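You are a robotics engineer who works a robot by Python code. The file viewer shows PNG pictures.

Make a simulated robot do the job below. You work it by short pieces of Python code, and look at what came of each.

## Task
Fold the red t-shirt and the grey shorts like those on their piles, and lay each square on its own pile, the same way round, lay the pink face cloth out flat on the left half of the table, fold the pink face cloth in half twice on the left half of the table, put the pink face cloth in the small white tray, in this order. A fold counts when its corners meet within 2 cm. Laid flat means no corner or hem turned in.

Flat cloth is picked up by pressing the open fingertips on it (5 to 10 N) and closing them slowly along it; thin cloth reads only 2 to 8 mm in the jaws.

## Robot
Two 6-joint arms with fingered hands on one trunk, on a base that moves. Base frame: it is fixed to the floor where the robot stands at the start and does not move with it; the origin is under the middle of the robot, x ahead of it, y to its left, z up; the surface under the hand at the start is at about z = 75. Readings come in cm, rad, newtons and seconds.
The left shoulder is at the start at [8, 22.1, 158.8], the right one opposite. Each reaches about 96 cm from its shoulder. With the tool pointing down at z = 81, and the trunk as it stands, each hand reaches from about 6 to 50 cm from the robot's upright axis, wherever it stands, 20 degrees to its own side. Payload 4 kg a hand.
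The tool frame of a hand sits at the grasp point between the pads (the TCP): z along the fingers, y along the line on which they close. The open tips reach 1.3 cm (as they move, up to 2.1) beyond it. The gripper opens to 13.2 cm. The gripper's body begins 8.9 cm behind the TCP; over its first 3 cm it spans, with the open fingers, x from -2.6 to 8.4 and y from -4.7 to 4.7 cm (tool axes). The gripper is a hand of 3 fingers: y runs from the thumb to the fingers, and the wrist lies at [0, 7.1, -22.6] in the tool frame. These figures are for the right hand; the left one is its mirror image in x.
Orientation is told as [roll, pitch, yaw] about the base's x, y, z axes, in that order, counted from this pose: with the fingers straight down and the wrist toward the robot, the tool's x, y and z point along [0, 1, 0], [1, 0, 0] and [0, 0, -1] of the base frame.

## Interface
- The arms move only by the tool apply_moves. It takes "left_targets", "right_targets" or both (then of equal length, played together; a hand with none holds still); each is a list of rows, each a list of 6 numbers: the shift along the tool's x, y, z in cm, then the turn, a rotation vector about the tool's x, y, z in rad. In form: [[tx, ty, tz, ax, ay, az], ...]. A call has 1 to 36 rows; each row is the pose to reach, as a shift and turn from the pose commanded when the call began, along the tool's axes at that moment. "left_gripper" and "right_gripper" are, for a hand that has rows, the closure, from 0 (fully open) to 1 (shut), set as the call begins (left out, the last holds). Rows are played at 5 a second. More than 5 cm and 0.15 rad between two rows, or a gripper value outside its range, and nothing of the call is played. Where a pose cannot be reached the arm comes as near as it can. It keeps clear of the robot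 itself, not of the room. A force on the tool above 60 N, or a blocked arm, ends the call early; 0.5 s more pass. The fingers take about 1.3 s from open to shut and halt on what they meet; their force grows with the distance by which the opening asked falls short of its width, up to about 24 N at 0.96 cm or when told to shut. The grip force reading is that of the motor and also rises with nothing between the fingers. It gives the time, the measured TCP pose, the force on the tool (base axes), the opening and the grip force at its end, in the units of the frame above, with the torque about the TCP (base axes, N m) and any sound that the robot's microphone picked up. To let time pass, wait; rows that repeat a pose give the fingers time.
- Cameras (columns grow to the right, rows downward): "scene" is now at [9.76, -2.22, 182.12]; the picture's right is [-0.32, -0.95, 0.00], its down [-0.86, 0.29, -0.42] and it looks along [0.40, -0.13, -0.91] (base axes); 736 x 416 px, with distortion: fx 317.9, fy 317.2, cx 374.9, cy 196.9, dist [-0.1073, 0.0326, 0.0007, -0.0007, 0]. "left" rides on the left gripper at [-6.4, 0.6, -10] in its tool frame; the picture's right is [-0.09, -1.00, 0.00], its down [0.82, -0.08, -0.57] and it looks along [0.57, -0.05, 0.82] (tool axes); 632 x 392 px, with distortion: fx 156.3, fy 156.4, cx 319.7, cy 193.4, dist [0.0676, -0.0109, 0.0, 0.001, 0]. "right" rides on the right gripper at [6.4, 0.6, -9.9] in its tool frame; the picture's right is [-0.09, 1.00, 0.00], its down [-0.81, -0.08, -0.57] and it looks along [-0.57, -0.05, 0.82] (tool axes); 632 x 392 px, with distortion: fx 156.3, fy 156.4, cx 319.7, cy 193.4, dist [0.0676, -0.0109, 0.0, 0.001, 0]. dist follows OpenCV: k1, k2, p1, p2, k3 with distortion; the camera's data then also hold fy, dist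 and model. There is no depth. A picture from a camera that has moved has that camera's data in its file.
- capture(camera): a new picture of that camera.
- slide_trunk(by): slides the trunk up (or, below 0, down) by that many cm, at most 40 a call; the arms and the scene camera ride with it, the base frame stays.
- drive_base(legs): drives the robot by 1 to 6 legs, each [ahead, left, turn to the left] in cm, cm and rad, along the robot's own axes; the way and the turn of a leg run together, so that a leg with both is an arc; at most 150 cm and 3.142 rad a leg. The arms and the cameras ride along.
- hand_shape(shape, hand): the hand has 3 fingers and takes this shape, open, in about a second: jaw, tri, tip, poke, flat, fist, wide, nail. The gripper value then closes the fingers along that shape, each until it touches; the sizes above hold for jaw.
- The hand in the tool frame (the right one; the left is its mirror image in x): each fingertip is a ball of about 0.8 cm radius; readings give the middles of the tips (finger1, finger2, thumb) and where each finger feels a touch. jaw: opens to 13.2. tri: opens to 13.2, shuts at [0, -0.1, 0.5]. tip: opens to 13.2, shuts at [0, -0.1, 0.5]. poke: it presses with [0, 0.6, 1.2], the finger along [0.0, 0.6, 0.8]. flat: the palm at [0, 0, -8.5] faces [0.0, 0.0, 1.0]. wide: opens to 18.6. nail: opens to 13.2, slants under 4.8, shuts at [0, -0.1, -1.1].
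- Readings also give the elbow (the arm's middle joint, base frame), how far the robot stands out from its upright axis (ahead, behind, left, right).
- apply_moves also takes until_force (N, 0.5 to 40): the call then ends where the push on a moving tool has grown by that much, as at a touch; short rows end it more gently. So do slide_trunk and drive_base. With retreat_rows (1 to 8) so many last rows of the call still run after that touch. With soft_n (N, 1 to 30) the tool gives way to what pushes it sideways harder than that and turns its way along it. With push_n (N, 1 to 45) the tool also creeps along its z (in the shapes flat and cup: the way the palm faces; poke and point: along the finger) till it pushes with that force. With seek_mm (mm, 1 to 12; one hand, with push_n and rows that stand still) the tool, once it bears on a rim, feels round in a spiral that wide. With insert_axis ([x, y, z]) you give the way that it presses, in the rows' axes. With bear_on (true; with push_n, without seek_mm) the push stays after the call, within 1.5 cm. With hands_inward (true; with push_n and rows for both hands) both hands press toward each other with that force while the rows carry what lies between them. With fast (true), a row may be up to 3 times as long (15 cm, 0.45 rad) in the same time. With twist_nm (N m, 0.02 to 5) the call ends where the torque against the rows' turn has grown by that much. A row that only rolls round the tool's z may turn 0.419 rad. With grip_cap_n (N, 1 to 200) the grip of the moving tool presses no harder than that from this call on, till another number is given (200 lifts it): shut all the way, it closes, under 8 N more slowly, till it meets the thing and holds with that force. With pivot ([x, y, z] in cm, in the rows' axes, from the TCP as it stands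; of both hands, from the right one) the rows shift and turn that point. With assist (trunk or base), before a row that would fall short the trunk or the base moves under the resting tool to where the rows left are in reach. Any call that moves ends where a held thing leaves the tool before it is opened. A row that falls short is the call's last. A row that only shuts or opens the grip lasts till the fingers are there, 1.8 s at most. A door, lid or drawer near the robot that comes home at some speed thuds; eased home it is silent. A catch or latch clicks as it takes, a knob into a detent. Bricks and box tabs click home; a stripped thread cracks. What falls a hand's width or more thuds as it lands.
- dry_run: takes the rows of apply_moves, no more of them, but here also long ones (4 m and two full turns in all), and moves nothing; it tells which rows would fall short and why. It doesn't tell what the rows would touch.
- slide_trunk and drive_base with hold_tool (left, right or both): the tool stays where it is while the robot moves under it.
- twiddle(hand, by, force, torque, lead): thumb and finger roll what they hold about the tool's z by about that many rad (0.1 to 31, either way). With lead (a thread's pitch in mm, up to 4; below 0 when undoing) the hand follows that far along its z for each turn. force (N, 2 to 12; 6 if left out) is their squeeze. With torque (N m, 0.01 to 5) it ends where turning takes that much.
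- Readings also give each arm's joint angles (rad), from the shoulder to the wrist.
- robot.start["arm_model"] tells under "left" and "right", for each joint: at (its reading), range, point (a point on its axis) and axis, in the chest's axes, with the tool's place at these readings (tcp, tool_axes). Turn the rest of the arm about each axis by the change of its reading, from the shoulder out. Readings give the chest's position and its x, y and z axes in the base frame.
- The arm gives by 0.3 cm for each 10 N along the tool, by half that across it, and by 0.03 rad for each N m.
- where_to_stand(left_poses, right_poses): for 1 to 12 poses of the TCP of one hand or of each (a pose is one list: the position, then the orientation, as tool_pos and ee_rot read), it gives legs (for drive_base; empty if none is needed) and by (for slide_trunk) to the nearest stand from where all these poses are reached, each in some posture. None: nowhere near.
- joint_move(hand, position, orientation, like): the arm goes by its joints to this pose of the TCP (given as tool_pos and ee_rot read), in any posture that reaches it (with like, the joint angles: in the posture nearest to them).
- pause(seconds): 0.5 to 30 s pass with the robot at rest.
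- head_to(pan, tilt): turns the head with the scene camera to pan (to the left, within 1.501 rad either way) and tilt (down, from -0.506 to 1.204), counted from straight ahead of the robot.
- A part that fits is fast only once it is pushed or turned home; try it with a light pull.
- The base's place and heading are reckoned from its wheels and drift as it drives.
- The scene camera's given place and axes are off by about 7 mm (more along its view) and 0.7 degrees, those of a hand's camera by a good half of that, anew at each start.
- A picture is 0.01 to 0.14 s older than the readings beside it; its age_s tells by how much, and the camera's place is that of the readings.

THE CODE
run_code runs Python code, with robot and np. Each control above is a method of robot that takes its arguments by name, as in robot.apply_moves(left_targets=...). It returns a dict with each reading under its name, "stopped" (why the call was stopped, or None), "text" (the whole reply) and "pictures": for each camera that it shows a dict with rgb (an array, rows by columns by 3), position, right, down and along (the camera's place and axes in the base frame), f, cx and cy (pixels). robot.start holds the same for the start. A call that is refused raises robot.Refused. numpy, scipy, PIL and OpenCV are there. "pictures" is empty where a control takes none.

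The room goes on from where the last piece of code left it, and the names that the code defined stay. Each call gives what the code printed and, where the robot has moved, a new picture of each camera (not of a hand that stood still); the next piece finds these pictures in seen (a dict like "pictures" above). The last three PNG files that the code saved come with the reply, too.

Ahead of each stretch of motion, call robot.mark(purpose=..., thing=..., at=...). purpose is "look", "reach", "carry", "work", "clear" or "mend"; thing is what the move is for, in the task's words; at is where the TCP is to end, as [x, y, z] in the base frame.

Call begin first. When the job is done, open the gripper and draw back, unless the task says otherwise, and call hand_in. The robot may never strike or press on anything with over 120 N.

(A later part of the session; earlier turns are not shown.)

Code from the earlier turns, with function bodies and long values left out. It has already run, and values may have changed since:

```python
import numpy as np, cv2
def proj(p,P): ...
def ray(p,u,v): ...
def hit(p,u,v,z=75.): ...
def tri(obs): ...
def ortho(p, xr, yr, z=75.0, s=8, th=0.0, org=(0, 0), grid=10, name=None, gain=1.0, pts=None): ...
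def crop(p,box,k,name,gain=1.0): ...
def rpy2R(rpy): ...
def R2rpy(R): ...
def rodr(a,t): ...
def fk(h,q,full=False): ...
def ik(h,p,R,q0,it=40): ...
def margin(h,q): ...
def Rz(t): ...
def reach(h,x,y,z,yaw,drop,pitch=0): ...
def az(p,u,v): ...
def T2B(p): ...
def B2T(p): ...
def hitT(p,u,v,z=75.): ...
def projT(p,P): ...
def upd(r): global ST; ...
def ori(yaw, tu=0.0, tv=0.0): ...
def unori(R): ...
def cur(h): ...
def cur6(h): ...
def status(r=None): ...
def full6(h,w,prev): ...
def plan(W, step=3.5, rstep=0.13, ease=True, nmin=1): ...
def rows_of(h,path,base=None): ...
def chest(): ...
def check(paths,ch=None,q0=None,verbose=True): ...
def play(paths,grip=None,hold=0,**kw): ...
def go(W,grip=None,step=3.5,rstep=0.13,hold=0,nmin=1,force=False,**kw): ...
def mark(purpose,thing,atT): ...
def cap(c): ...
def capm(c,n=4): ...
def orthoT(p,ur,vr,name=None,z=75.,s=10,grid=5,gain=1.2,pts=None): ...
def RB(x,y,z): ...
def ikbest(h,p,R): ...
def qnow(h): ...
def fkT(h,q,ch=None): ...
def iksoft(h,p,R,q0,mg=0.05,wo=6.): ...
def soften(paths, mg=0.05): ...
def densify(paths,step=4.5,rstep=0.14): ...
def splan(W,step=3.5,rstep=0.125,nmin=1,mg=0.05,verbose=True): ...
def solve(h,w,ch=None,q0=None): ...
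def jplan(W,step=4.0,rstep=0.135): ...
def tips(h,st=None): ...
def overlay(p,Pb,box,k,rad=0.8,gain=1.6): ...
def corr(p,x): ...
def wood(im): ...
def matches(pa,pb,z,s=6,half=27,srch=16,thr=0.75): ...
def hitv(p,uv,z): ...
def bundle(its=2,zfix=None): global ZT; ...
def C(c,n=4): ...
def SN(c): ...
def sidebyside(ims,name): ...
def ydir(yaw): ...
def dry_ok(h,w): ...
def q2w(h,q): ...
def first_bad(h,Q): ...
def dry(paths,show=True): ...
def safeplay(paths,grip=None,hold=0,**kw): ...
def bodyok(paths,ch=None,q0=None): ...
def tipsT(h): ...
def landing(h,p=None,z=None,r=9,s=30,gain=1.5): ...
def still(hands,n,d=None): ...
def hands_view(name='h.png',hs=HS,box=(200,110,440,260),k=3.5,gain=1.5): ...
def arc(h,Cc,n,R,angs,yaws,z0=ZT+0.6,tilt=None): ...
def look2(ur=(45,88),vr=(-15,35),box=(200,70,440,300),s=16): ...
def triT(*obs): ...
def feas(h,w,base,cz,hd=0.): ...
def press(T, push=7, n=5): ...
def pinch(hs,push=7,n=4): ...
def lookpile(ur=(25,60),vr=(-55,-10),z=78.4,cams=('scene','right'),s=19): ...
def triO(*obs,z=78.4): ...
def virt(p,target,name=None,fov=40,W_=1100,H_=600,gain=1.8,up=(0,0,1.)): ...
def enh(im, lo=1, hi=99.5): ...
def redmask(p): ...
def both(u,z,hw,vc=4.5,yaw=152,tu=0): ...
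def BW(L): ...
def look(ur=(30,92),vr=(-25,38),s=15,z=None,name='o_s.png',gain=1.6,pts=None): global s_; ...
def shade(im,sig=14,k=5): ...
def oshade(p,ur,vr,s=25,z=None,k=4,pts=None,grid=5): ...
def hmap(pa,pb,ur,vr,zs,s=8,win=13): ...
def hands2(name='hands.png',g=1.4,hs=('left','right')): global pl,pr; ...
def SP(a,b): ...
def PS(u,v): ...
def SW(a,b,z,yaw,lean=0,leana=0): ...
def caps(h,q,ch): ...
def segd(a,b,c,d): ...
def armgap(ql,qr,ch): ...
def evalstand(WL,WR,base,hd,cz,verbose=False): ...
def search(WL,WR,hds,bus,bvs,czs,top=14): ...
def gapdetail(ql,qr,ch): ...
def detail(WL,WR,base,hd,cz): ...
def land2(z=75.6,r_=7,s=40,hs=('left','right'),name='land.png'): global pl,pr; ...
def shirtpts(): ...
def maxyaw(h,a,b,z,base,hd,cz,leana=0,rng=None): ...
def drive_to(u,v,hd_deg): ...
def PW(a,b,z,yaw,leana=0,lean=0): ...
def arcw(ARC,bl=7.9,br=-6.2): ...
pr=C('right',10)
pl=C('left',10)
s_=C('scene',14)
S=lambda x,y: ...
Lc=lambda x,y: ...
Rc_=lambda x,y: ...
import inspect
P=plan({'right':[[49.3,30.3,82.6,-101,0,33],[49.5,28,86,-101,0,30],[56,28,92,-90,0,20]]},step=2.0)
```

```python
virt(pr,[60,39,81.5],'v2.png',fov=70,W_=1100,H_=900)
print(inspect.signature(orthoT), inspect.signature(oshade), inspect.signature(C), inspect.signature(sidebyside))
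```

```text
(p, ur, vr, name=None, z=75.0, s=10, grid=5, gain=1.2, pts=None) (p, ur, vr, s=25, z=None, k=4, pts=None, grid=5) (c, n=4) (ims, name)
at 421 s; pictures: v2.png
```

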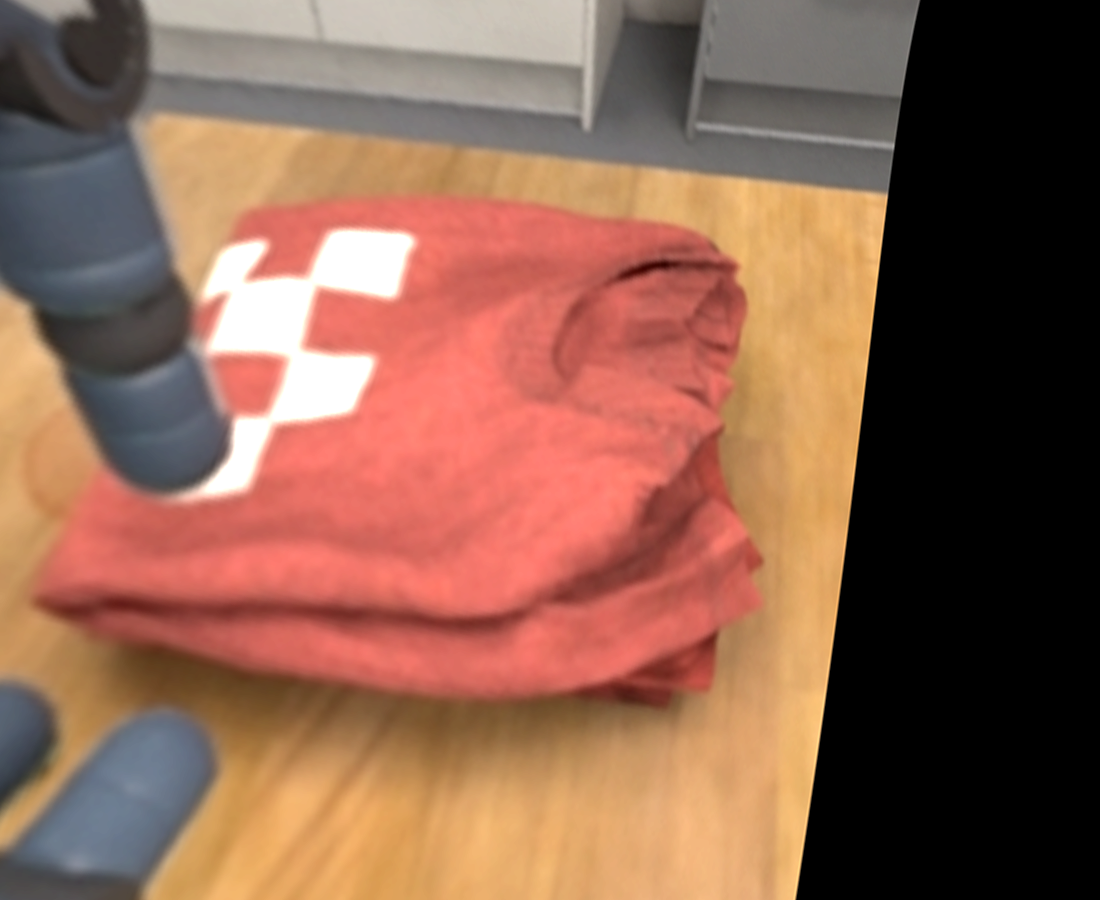

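```python
ims=[]
for p in [s_,pr,pl]:
    ims.append(orthoT(p,(52,70),(28,46),z=82.5,s=36,grid=2,gain=1.6))
print([type(i) for i in ims])
sidebyside(ims,'sbs.png')
crop(pr,(230,20,350,130),9,'c1.png',1.6)
```

```text
[<class 'numpy.ndarray'>, <class 'numpy.ndarray'>, <class 'numpy.ndarray'>]
at 421 s; pictures: sbs.png, c1.png
```

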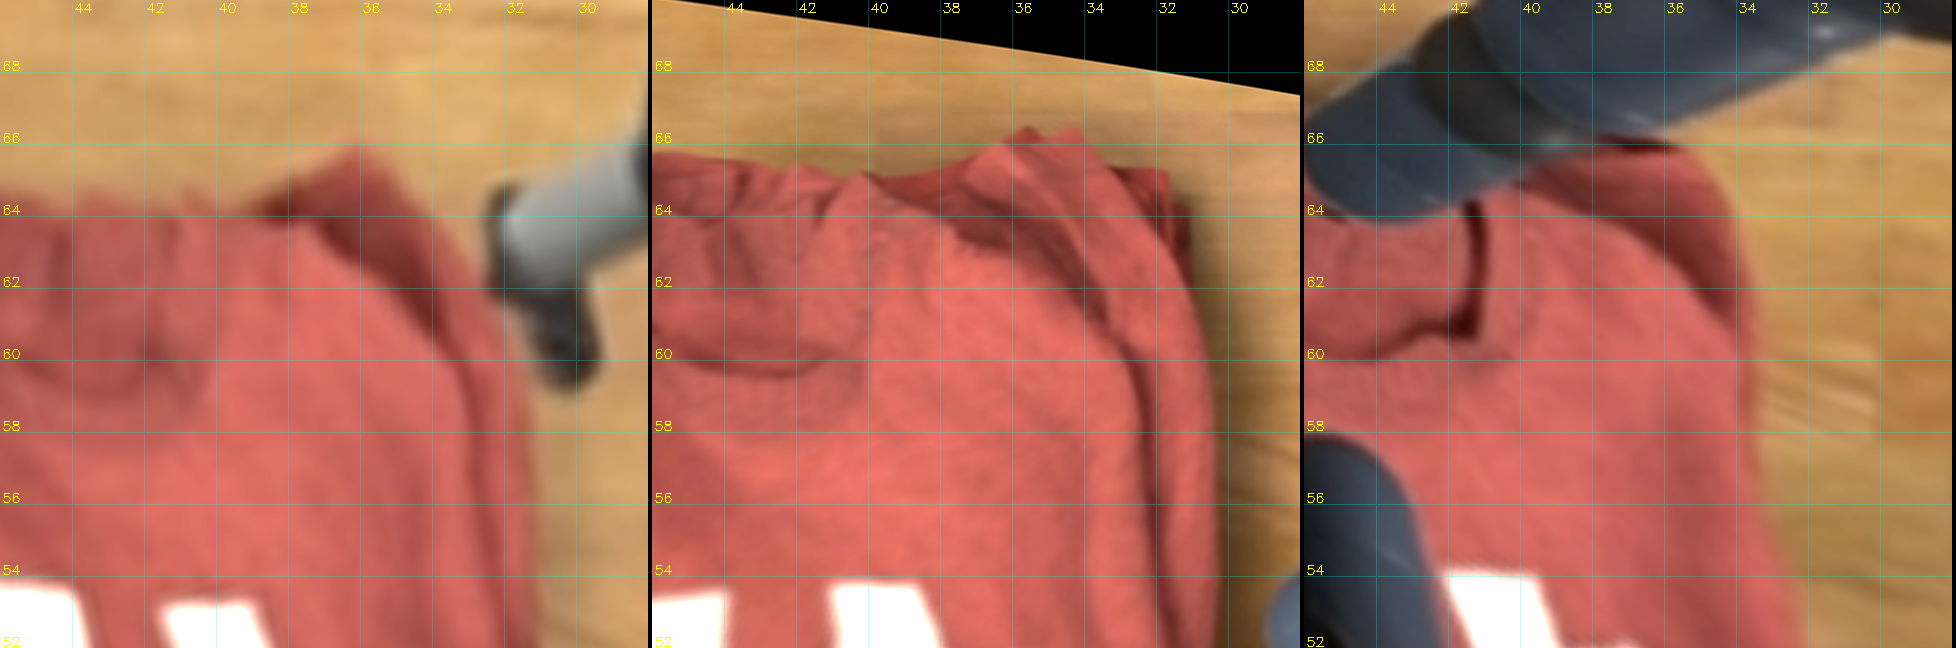

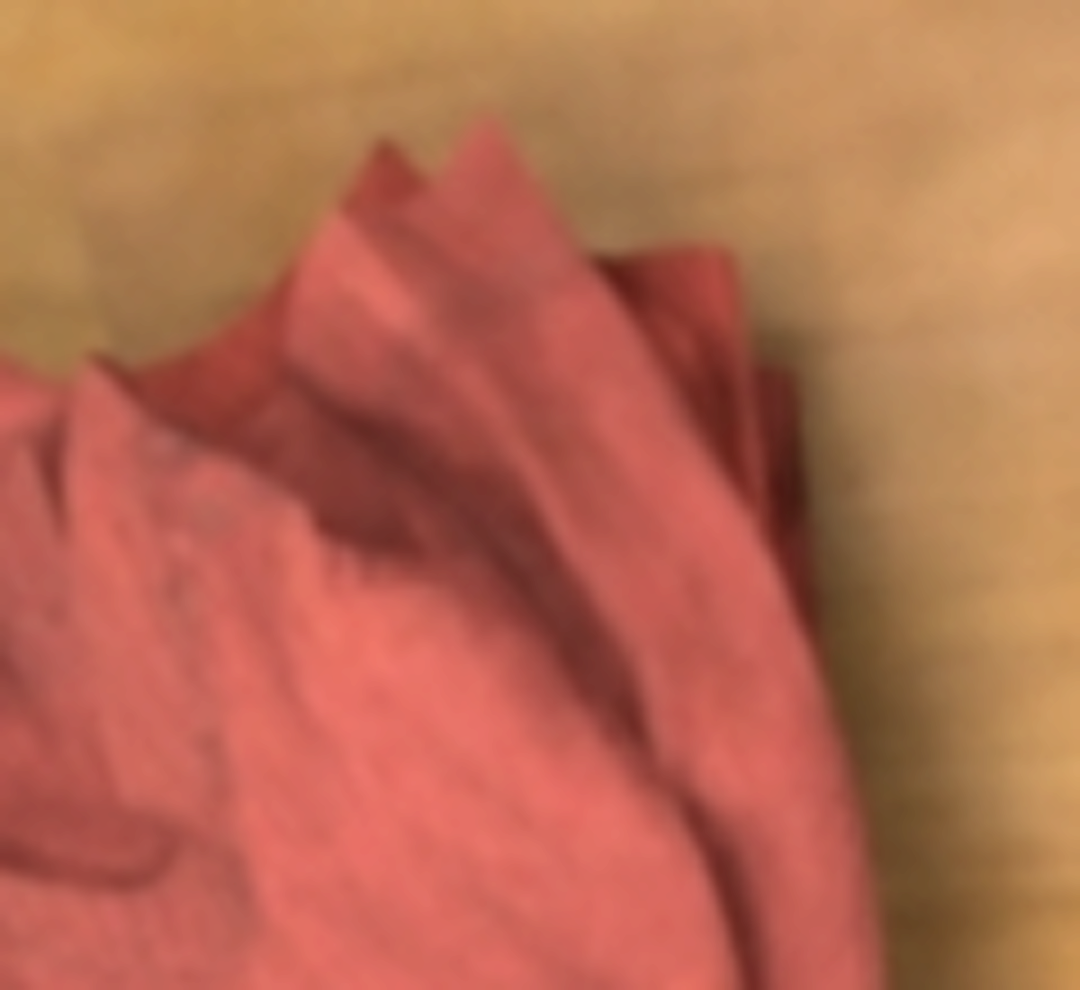

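```python
mark('reach','red t-shirt',[63.7,38.7,82.3])
P=plan({'left':[[67.5,44,91.5,149,-18,6],[66.3,37.6,87.0,149,-21,12]],'right':[[54,18,95,-75,0,12],[52,8,97,-60,0,5]]},step=3.0)
c=check(P); print(bodyok(P))
r=safeplay(P)
status()
look((45,80),(25,60),20,z=82)
hands2(hs=('left',))
virt(pl,[63.5,38.5,82],'v1.png',fov=60,W_=1100,H_=800)
```

```text
chk left n 9 err 0.00 margin [1.35 1.54 0.72 2.52 0.67 0.15] maxdq [0.05 0.03 0.09 0.04 0.05 0.04] |q5|min 1.12 elbow zmin 117 qend [-0.52  0.62  0.76  0.09 -1.12  2.85]
 chk right n 9 err 13.96 margin [1.3  0.99 0.52 1.84 0.   1.31] maxdq [0.07 0.02 0.04 0.04 0.12 0.09] |q5|min 1.49 elbow zmin 112 qend [ 0.56 -0.1   2.04  0.79 -2.01  1.18]
True
dry: right hand would fall short: row 6, 7, 8, 9 (row 6: joint 5 at its end (1 is at the shoulder); short by 2.7 cm and 0.07 rad; no clear posture reaches the last pose from here; it does with the base -14.1 cm ahead and -14.1 to the left; it does with the tool tur
 chk left n 9 err 0.00 margin [1.35 1.54 0.72 2.52 0.67 0.15] maxdq [0.05 0.03 0.09 0.04 0.05 0.04] |q5|min 1.12 elbow zmin 117 qend [-0.52  0.62  0.76  0.09 -1.12  2.85]
 chk right n 9 err 13.96 margin [1.3  0.99 0.52 1.84 0.   1.31] maxdq [0.07 0.02 0.04 0.04 0.12 0.09] |q5|min 1.49 elbow zmin 112 qend [ 0.56 -0.1   2.04  0.79 -2.01  1.18]
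Traceback (most recent call last):
  File "code165", line 4, in <module>
    r=safeplay(P)
  File "code19", line 8, in safeplay
    if not dry(paths,False): check(paths); raise RuntimeError('dry run failed')
                                           ^^^^^^^^^^^^^^^^^^^^^^^^^^^^^^^^^^^^
RuntimeError: dry run failed
at 421 s; pictures: scene
```

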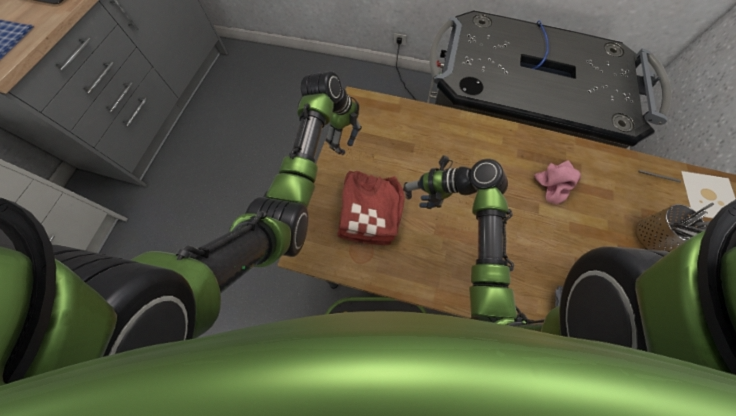

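```python
P=plan({'left':[[67.5,44,91.5,149,-18,6],[66.3,37.6,87.0,149,-21,12]],'right':[[56,19,92,-78,10,12],[56,10,92,-65,20,5]]},step=3.0)
c=check(P); print(bodyok(P))
r=safeplay(P)
status()
look((45,80),(25,60),20,z=82)
hands2(hs=('left',))
virt(pl,[63.5,38.5,82],'v1.png',fov=60,W_=1100,H_=800)
```

```text
chk left n 8 err 0.00 margin [1.35 1.54 0.72 2.53 0.67 0.15] maxdq [0.06 0.03 0.1  0.04 0.05 0.04] |q5|min 1.12 elbow zmin 117 qend [-0.52  0.62  0.76  0.09 -1.12  2.85]
 chk right n 8 err 0.00 margin [1.35 0.89 0.57 1.84 0.13 1.33] maxdq [0.07 0.02 0.04 0.06 0.07 0.14] |q5|min 1.49 elbow zmin 112 qend [ 0.52 -0.26  1.99  0.71 -1.88  0.91]
True
t 423.2 stopped None base [10.4 28.9] -0.044 chest z 149.15
  left [ 66.1  37.8  87.2 148.6 -20.7  11.9] F [-0.1 -0.5 -0.2] w 2.5 gf 0.0 q [-0.52  0.6   0.8   0.1  -1.13  2.84]
  right [ 56.1  10.1  92.1 -65.1  19.6   5.1] F [ 0.4 -0.8 -0.8] w 2.72 gf 0.0 q [ 0.51 -0.26  1.99  0.72 -1.87  0.92]
at 423 s; pictures: scene, right, left, o_s.png, hands.png, v1.png
```

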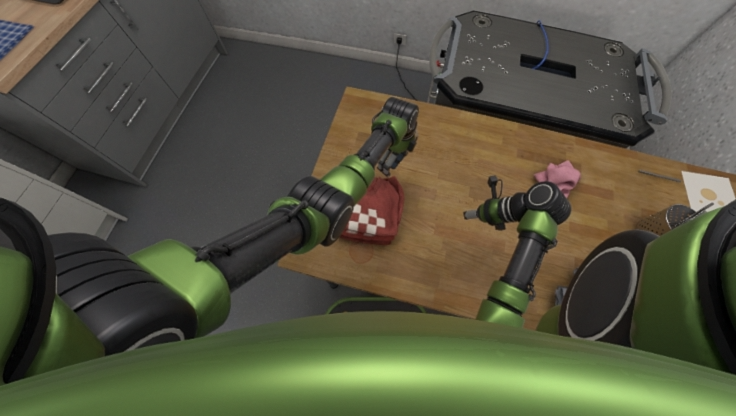

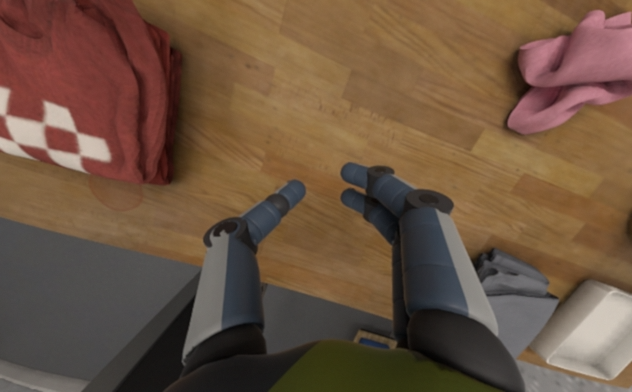

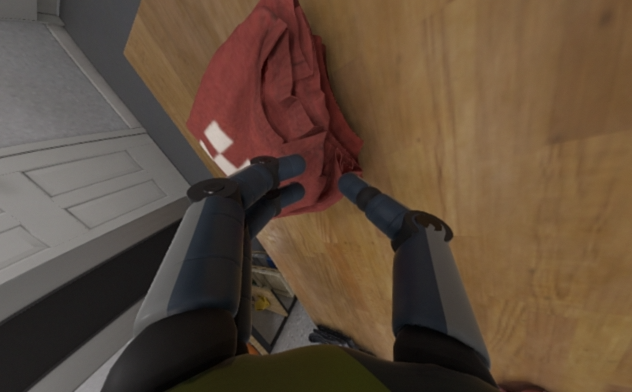

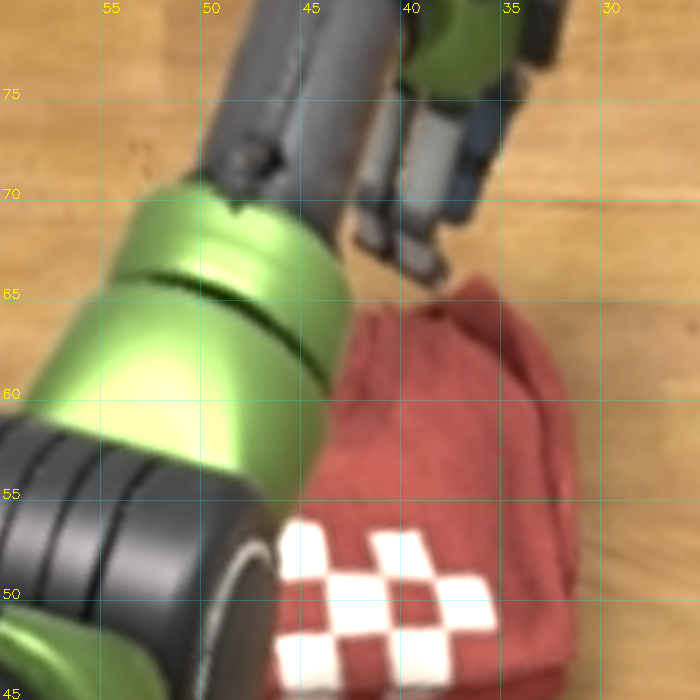

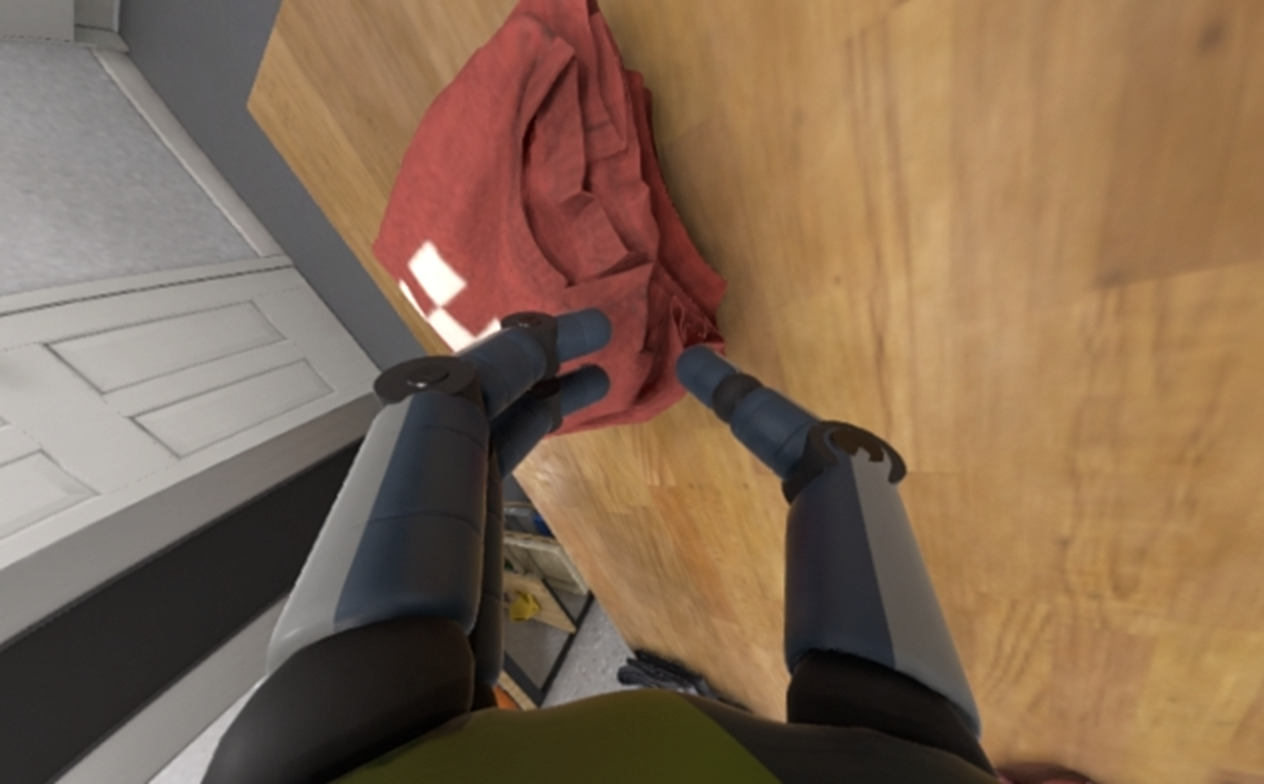

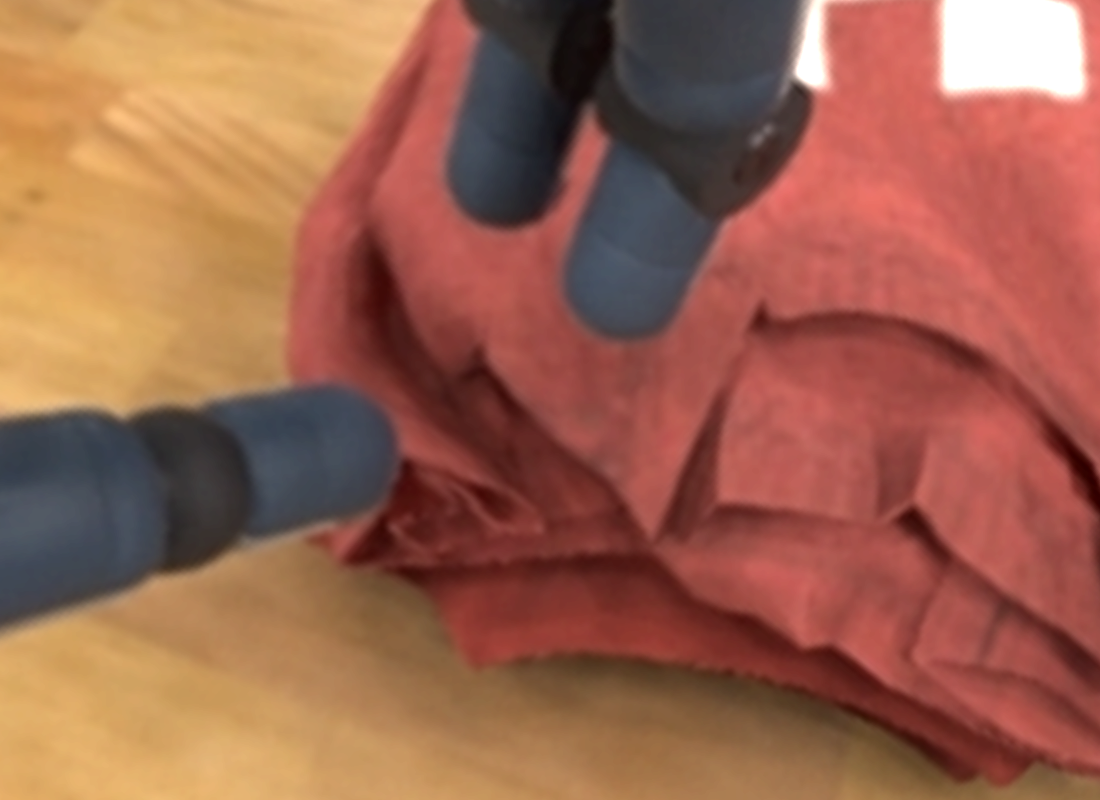

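```python
pr_old=pr
rows=[]
for z in [81.5,82.5]:
    ims=[orthoT(p,(56,70),(30,46),z=z,s=38,grid=2,gain=1.7) for p in [s_,pr_old,pl]]
    rows.append(np.hstack(ims))
from PIL import Image
Image.fromarray(np.vstack(rows)).save('sbs.png')
print(tipsT('left'))
```

```text
[[64.9643772  39.87496844 87.48592957]
 [63.74152477 37.90470661 87.60881259]
 [67.60473603 36.9296841  85.94615511]]
at 423 s; pictures: sbs.png
```

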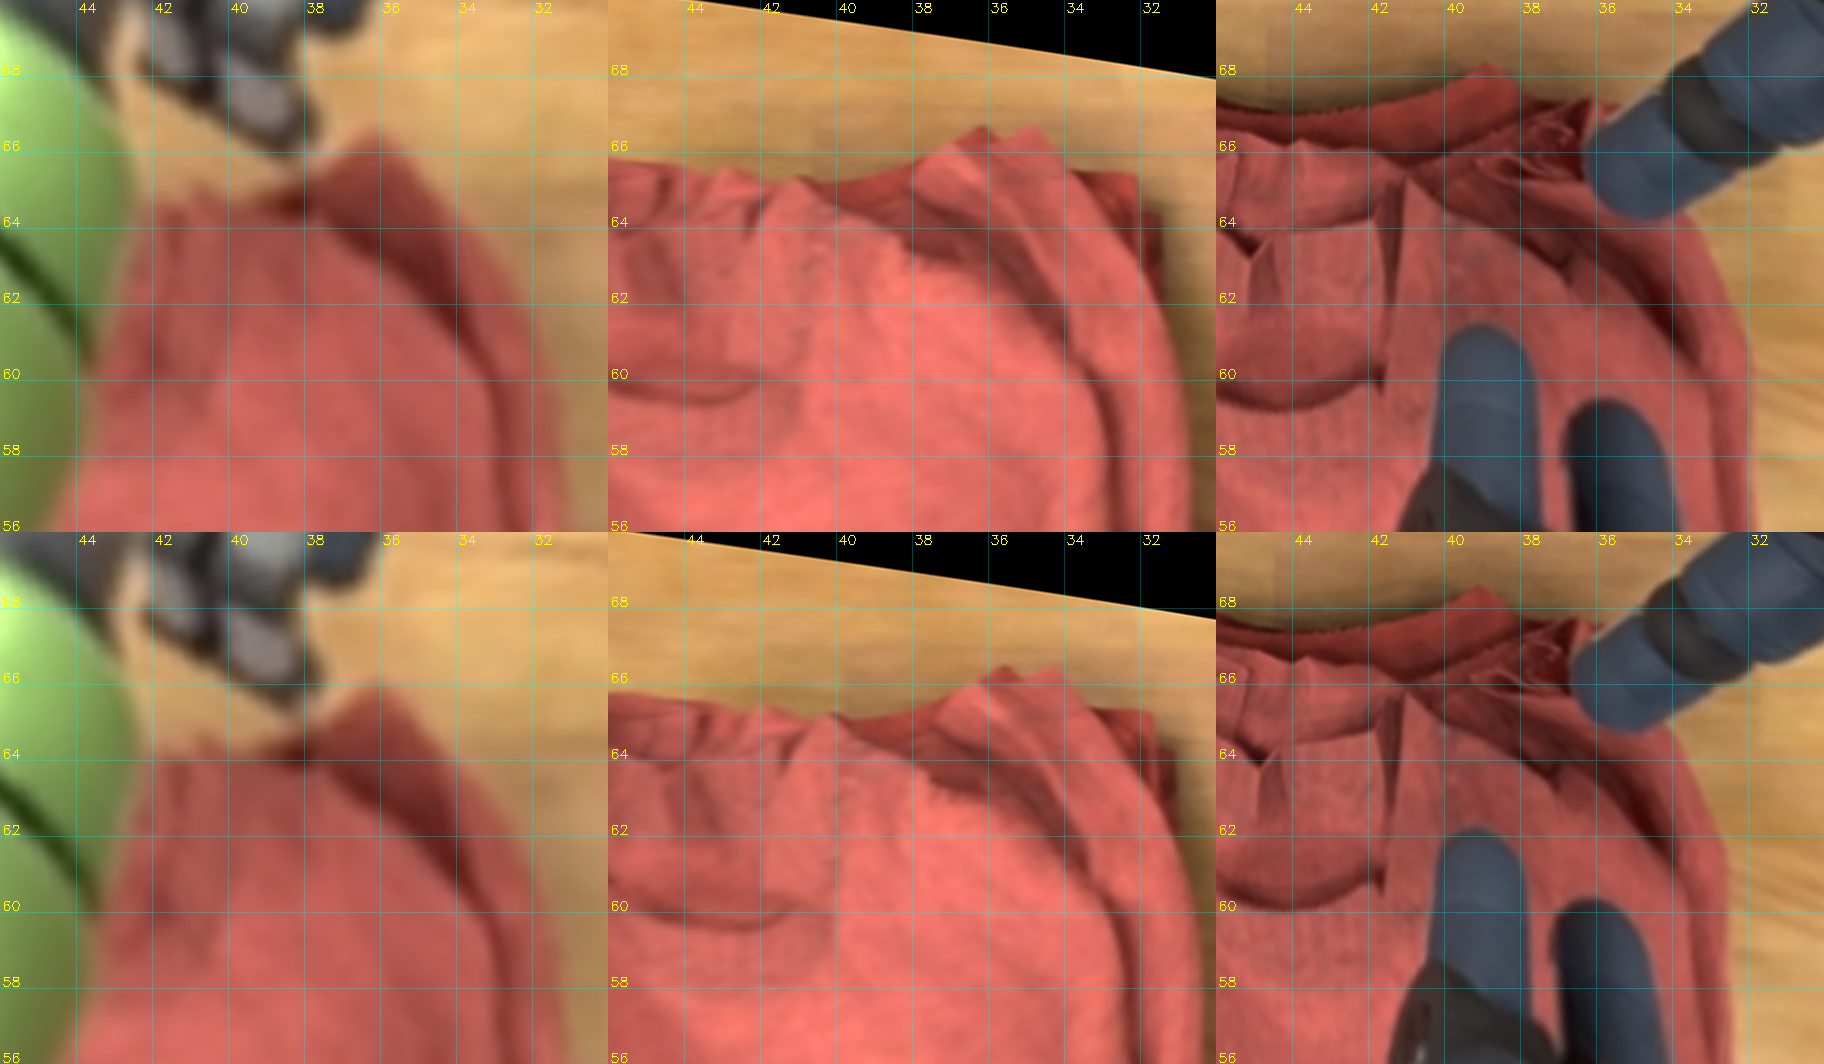

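```python
P=plan({'left':[[64.0,37.8,85.0,149,-21,12],[63.4,38.05,82.5,149,-21,12]]},step=1.3)
r=safeplay(P)
status()
hands2(hs=('left',))
virt(pl,[63.5,38.5,82],'v1.png',fov=70,W_=1100,H_=800)
```

```text
t 424.8 stopped None base [10.4 28.9] -0.044 chest z 149.15
  left [ 63.3  38.1  82.4 149.2 -21.1  12.1] F [ 0.9 -0.1 -0.3] w 2.5 gf 0.0 q [-0.52  0.56  0.72  0.09 -1.01  2.85]
  right [ 56.1  10.1  92.1 -65.1  19.6   5.1] F [-1.2 -1.   0.2] w 2.72 gf 0.2 q [ 0.51 -0.26  1.99  0.72 -1.87  0.92]
at 425 s; pictures: scene, left, hands.png, v1.png
```

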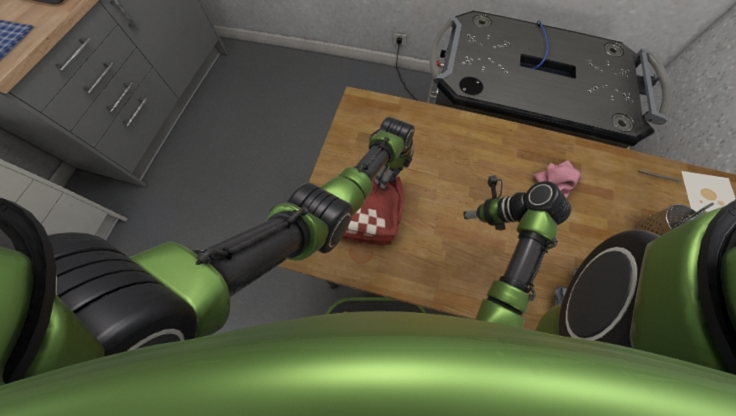

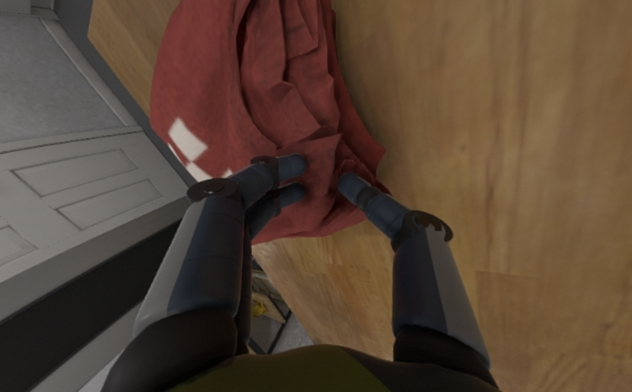

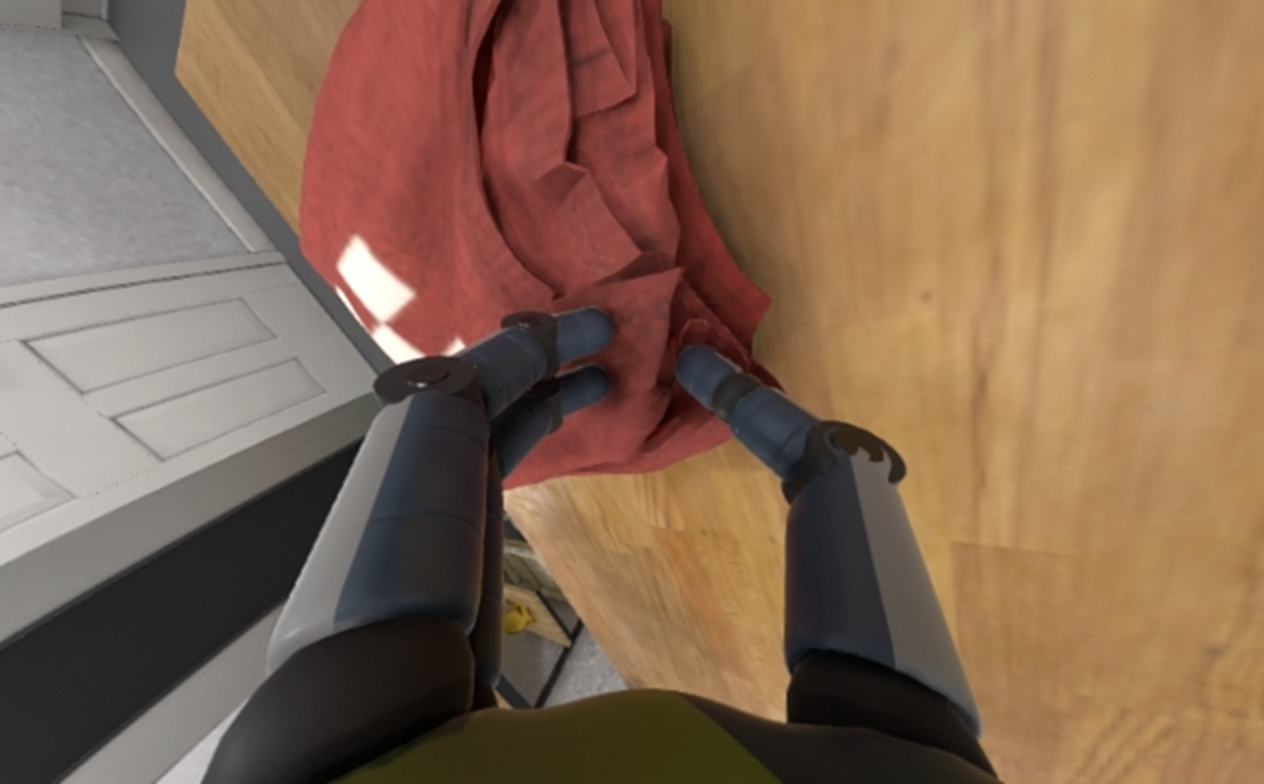

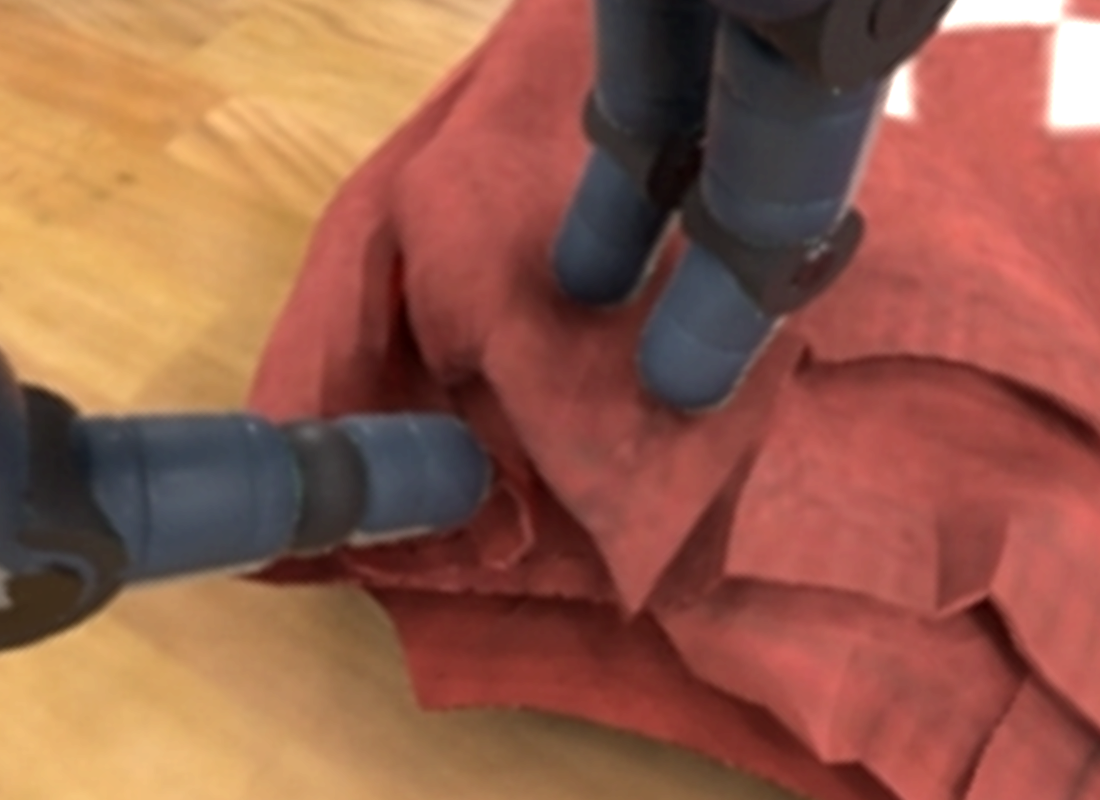

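```python
P=plan({'left':[[62.9,38.35,82.55,149,-21,12]]},step=0.2,nmin=4)
r=safeplay(P,grip={'left':1.0},grip_cap_n=7,hold=2)
status()
mark('work','red t-shirt',[64,35.6,83.2])
P=plan({'left':[[63.1,37.9,83.8,149,-21,12],[63.7,36.5,84.0,152,-22,12]]},step=0.7)
r=safeplay(P,grip={'left':1.0},grip_cap_n=200)
status()
look((40,75),(25,60),20,z=82)
hands2(hs=('left',))
virt(pl,[63.5,39.5,82],'v1.png',fov=80,W_=1100,H_=800)
```

```text
t 426.6 stopped None base [10.4 28.9] -0.044 chest z 149.15
  left [ 62.9  38.4  82.5 148.7 -21.   12.2] F [ 0.6 -0.  -1. ] w 0.02 gf 7.1 q [-0.52  0.53  0.76  0.09 -1.04  2.84]
  right [ 56.1  10.1  92.1 -65.1  19.6   5.1] F [ 0.7 -1.2  0.3] w 2.72 gf 0.1 q [ 0.51 -0.26  1.99  0.72 -1.87  0.92]
t 428.4 stopped None base [10.4 28.9] -0.044 chest z 149.15
  left [ 63.7  36.4  84.  152.  -22.1  11.7] F [-0.5 -0.6  0.4] w 0.02 gf 23.6 q [-0.56  0.58  0.74  0.05 -1.06  2.94]
  right [ 56.1  10.1  92.1 -65.1  19.6   5.1] F [ 0.7  0.4 -0.1] w 2.72 gf 0.1 q [ 0.51 -0.26  1.99  0.72 -1.87  0.92]
at 428 s; pictures: scene, left, o_s.png, hands.png, v1.png
```

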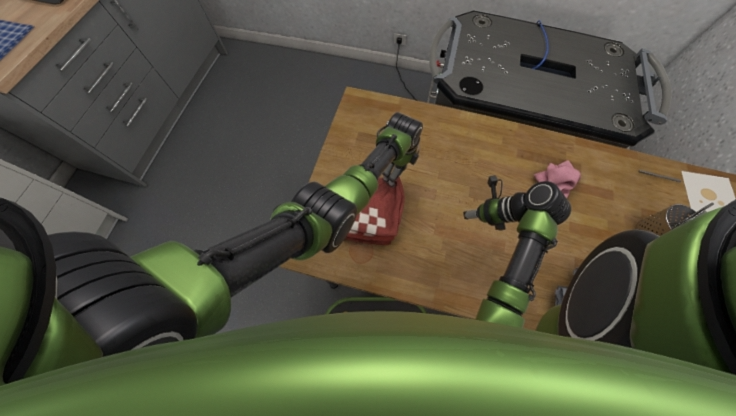

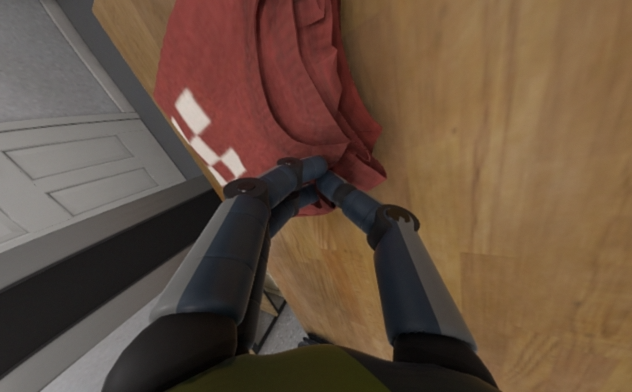

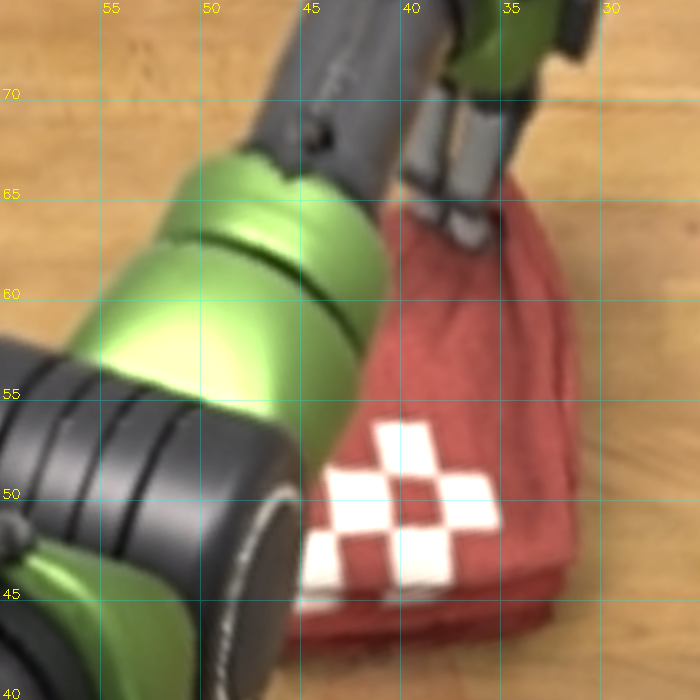

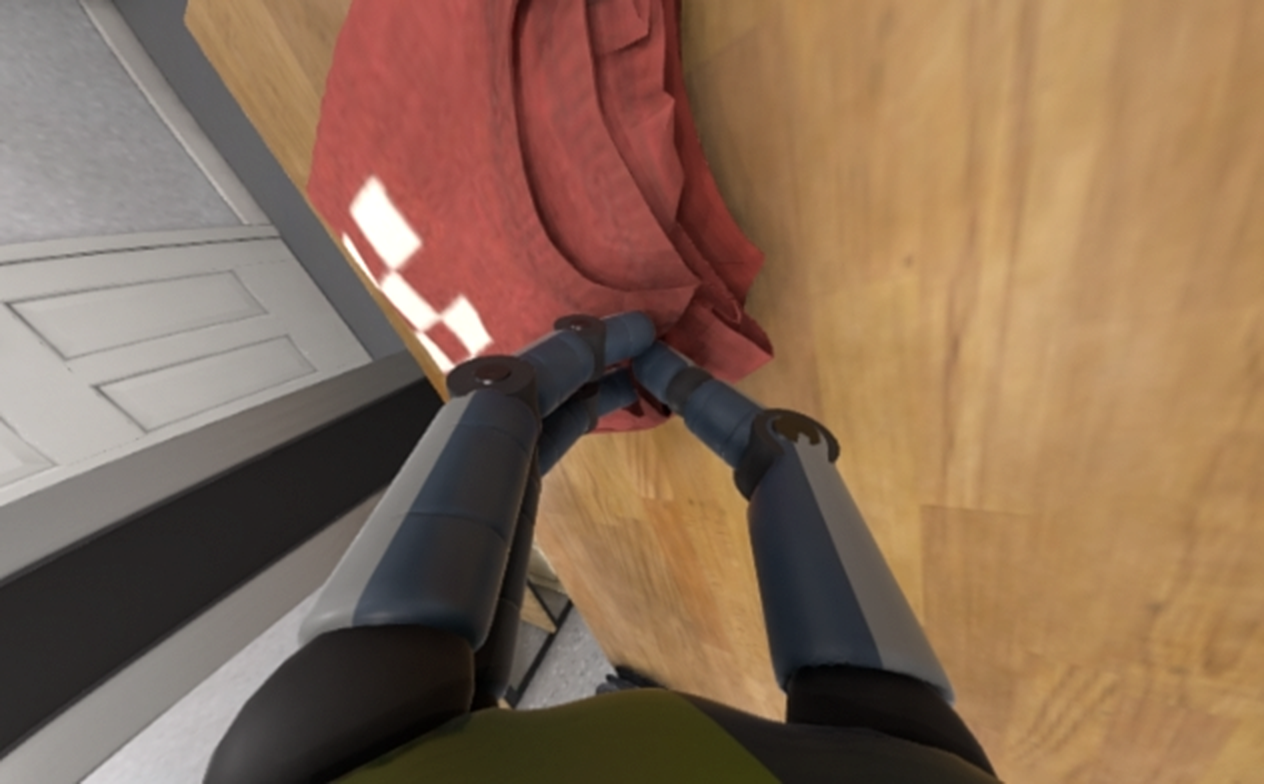

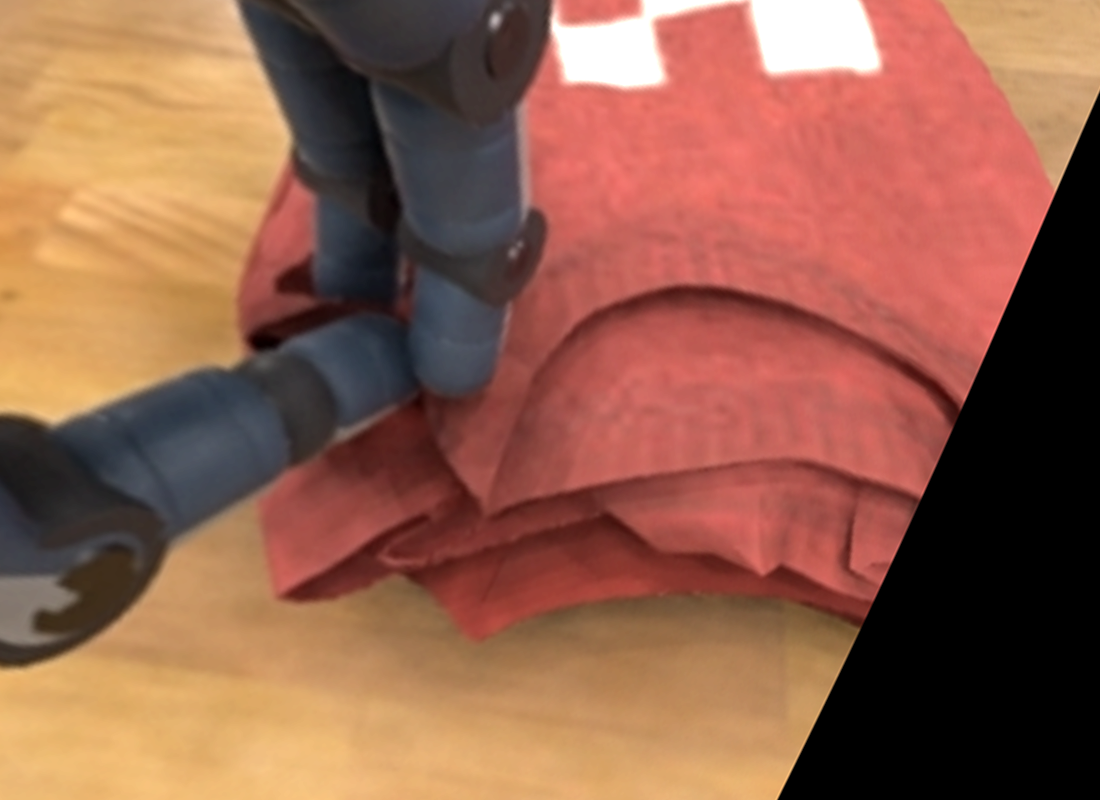

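```python
P=plan({'left':[[64.3,36.0,83.4,151,-23,12],[64.6,35.7,82.3,151,-24,13]]},step=0.5)
r=safeplay(P)
status()
mark('clear','red t-shirt',[69,30,93])
r=upd(robot.apply_moves(left_targets=[[0]*6]*2,left_gripper=0.85))
P=plan({'left':[[65.6,35.1,83.6,150,-24,13],[67.0,34.2,87,145,-20,10],[68,34,94,130,-10,5]]},step=2.0)
c=check(P)
r=safeplay(P)
status()
look((40,75),(25,60),20,z=82)
hands2()
virt(pl,[60,41,81.5],'v1.png',fov=70,W_=1100,H_=800)
```

```text
dry: left hand would fall short: row 6 (row 6: the arm is stretched; short by 0.4 cm and 0.0 rad; the last pose is in reach with the trunk moved by -15.0 cm; with assist the robot looks for a place from which the rows are in reach)
 chk left n 6 err 0.14 margin [1.3  1.34 0.18 2.8  0.95 0.06] maxdq [0.   0.09 0.19 0.01 0.09 0.01] |q5|min 0.82 elbow zmin 120 qend [-0.57  0.83  0.21  0.06 -0.82  2.92]
Traceback (most recent call last):
  File "code170", line 2, in <module>
    r=safeplay(P)
  File "code19", line 8, in safeplay
    if not dry(paths,False): check(paths); raise RuntimeError('dry run failed')
                                           ^^^^^^^^^^^^^^^^^^^^^^^^^^^^^^^^^^^^
RuntimeError: dry run failed
at 428 s; pictures: scene
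```

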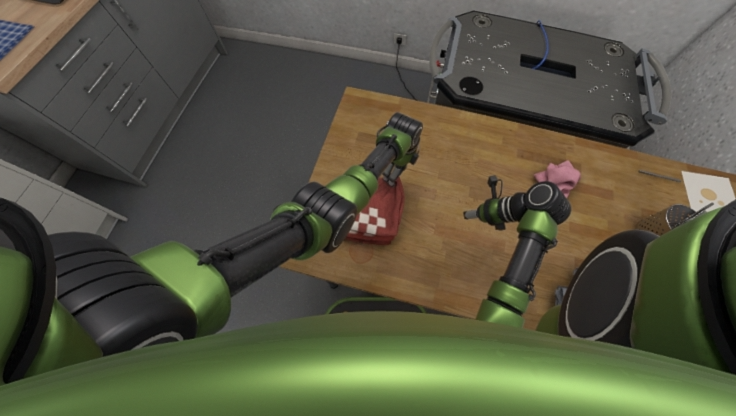

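```python
mark('work','red t-shirt',[64.4,35.8,82.4])
P=plan({'left':[[64.2,36.0,83.4,151,-20,11],[64.4,35.8,82.4,151,-19,10]]},step=0.5)
c=check(P)
r=safeplay(P)
status()
mark('clear','red t-shirt',[68,34,94])
r=upd(robot.apply_moves(left_targets=[[0]*6]*2,left_gripper=0.85))
P=plan({'left':[[65.3,35.3,83.8,150,-19,10],[66.5,34.6,87,145,-16,8],[68,34,94,130,-8,4]]},step=2.0)
c=check(P)
r=safeplay(P)
status()
look((40,75),(25,60),20,z=82)
hands2()
virt(pl,[60,41,81.5],'v1.png',fov=70,W_=1100,H_=800)
```

```text
chk left n 6 err 0.01 margin [1.31 1.58 0.66 2.78 0.95 0.06] maxdq [0.   0.   0.02 0.01 0.02 0.01] |q5|min 0.96 elbow zmin 120 qend [-0.56  0.58  0.7   0.08 -0.96  2.91]
t 429.9 stopped None base [10.4 28.9] -0.044 chest z 149.15
  left [ 64.4  35.8  82.4 150.9 -19.2  10.1] F [-0.1 -0.   0.5] w 0.02 gf 23.6 q [-0.55  0.59  0.67  0.09 -0.95  2.91]
  right [ 56.1  10.1  92.1 -65.1  19.6   5.1] F [-0.9  0.1  0.2] w 2.72 gf 0.1 q [ 0.51 -0.26  1.99  0.72 -1.87  0.92]
 chk left n 8 err 0.01 margin [1.31 1.56 0.65 2.49 0.75 0.09] maxdq [0.01 0.03 0.11 0.05 0.05 0.08] |q5|min 0.94 elbow zmin 118 qend [-0.51  0.49  1.19  0.37 -1.26  2.51]
t 433.3 stopped None base [10.4 28.9] -0.044 chest z 149.15
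  left [ 68.2  34.2  94.1 130.3  -7.6   4.1] F [0.  0.  0.2] w 2.02 gf 0.0 q [-0.5   0.48  1.2   0.37 -1.25  2.51]
  right [ 56.1  10.1  92.1 -65.1  19.6   5.1] F [-0.   0.8 -0.2] w 2.72 gf 0.1 q [ 0.51 -0.26  1.99  0.72 -1.87  0.92]
at 433 s; pictures: scene, left, o_s.png, hands.png, v1.png
```

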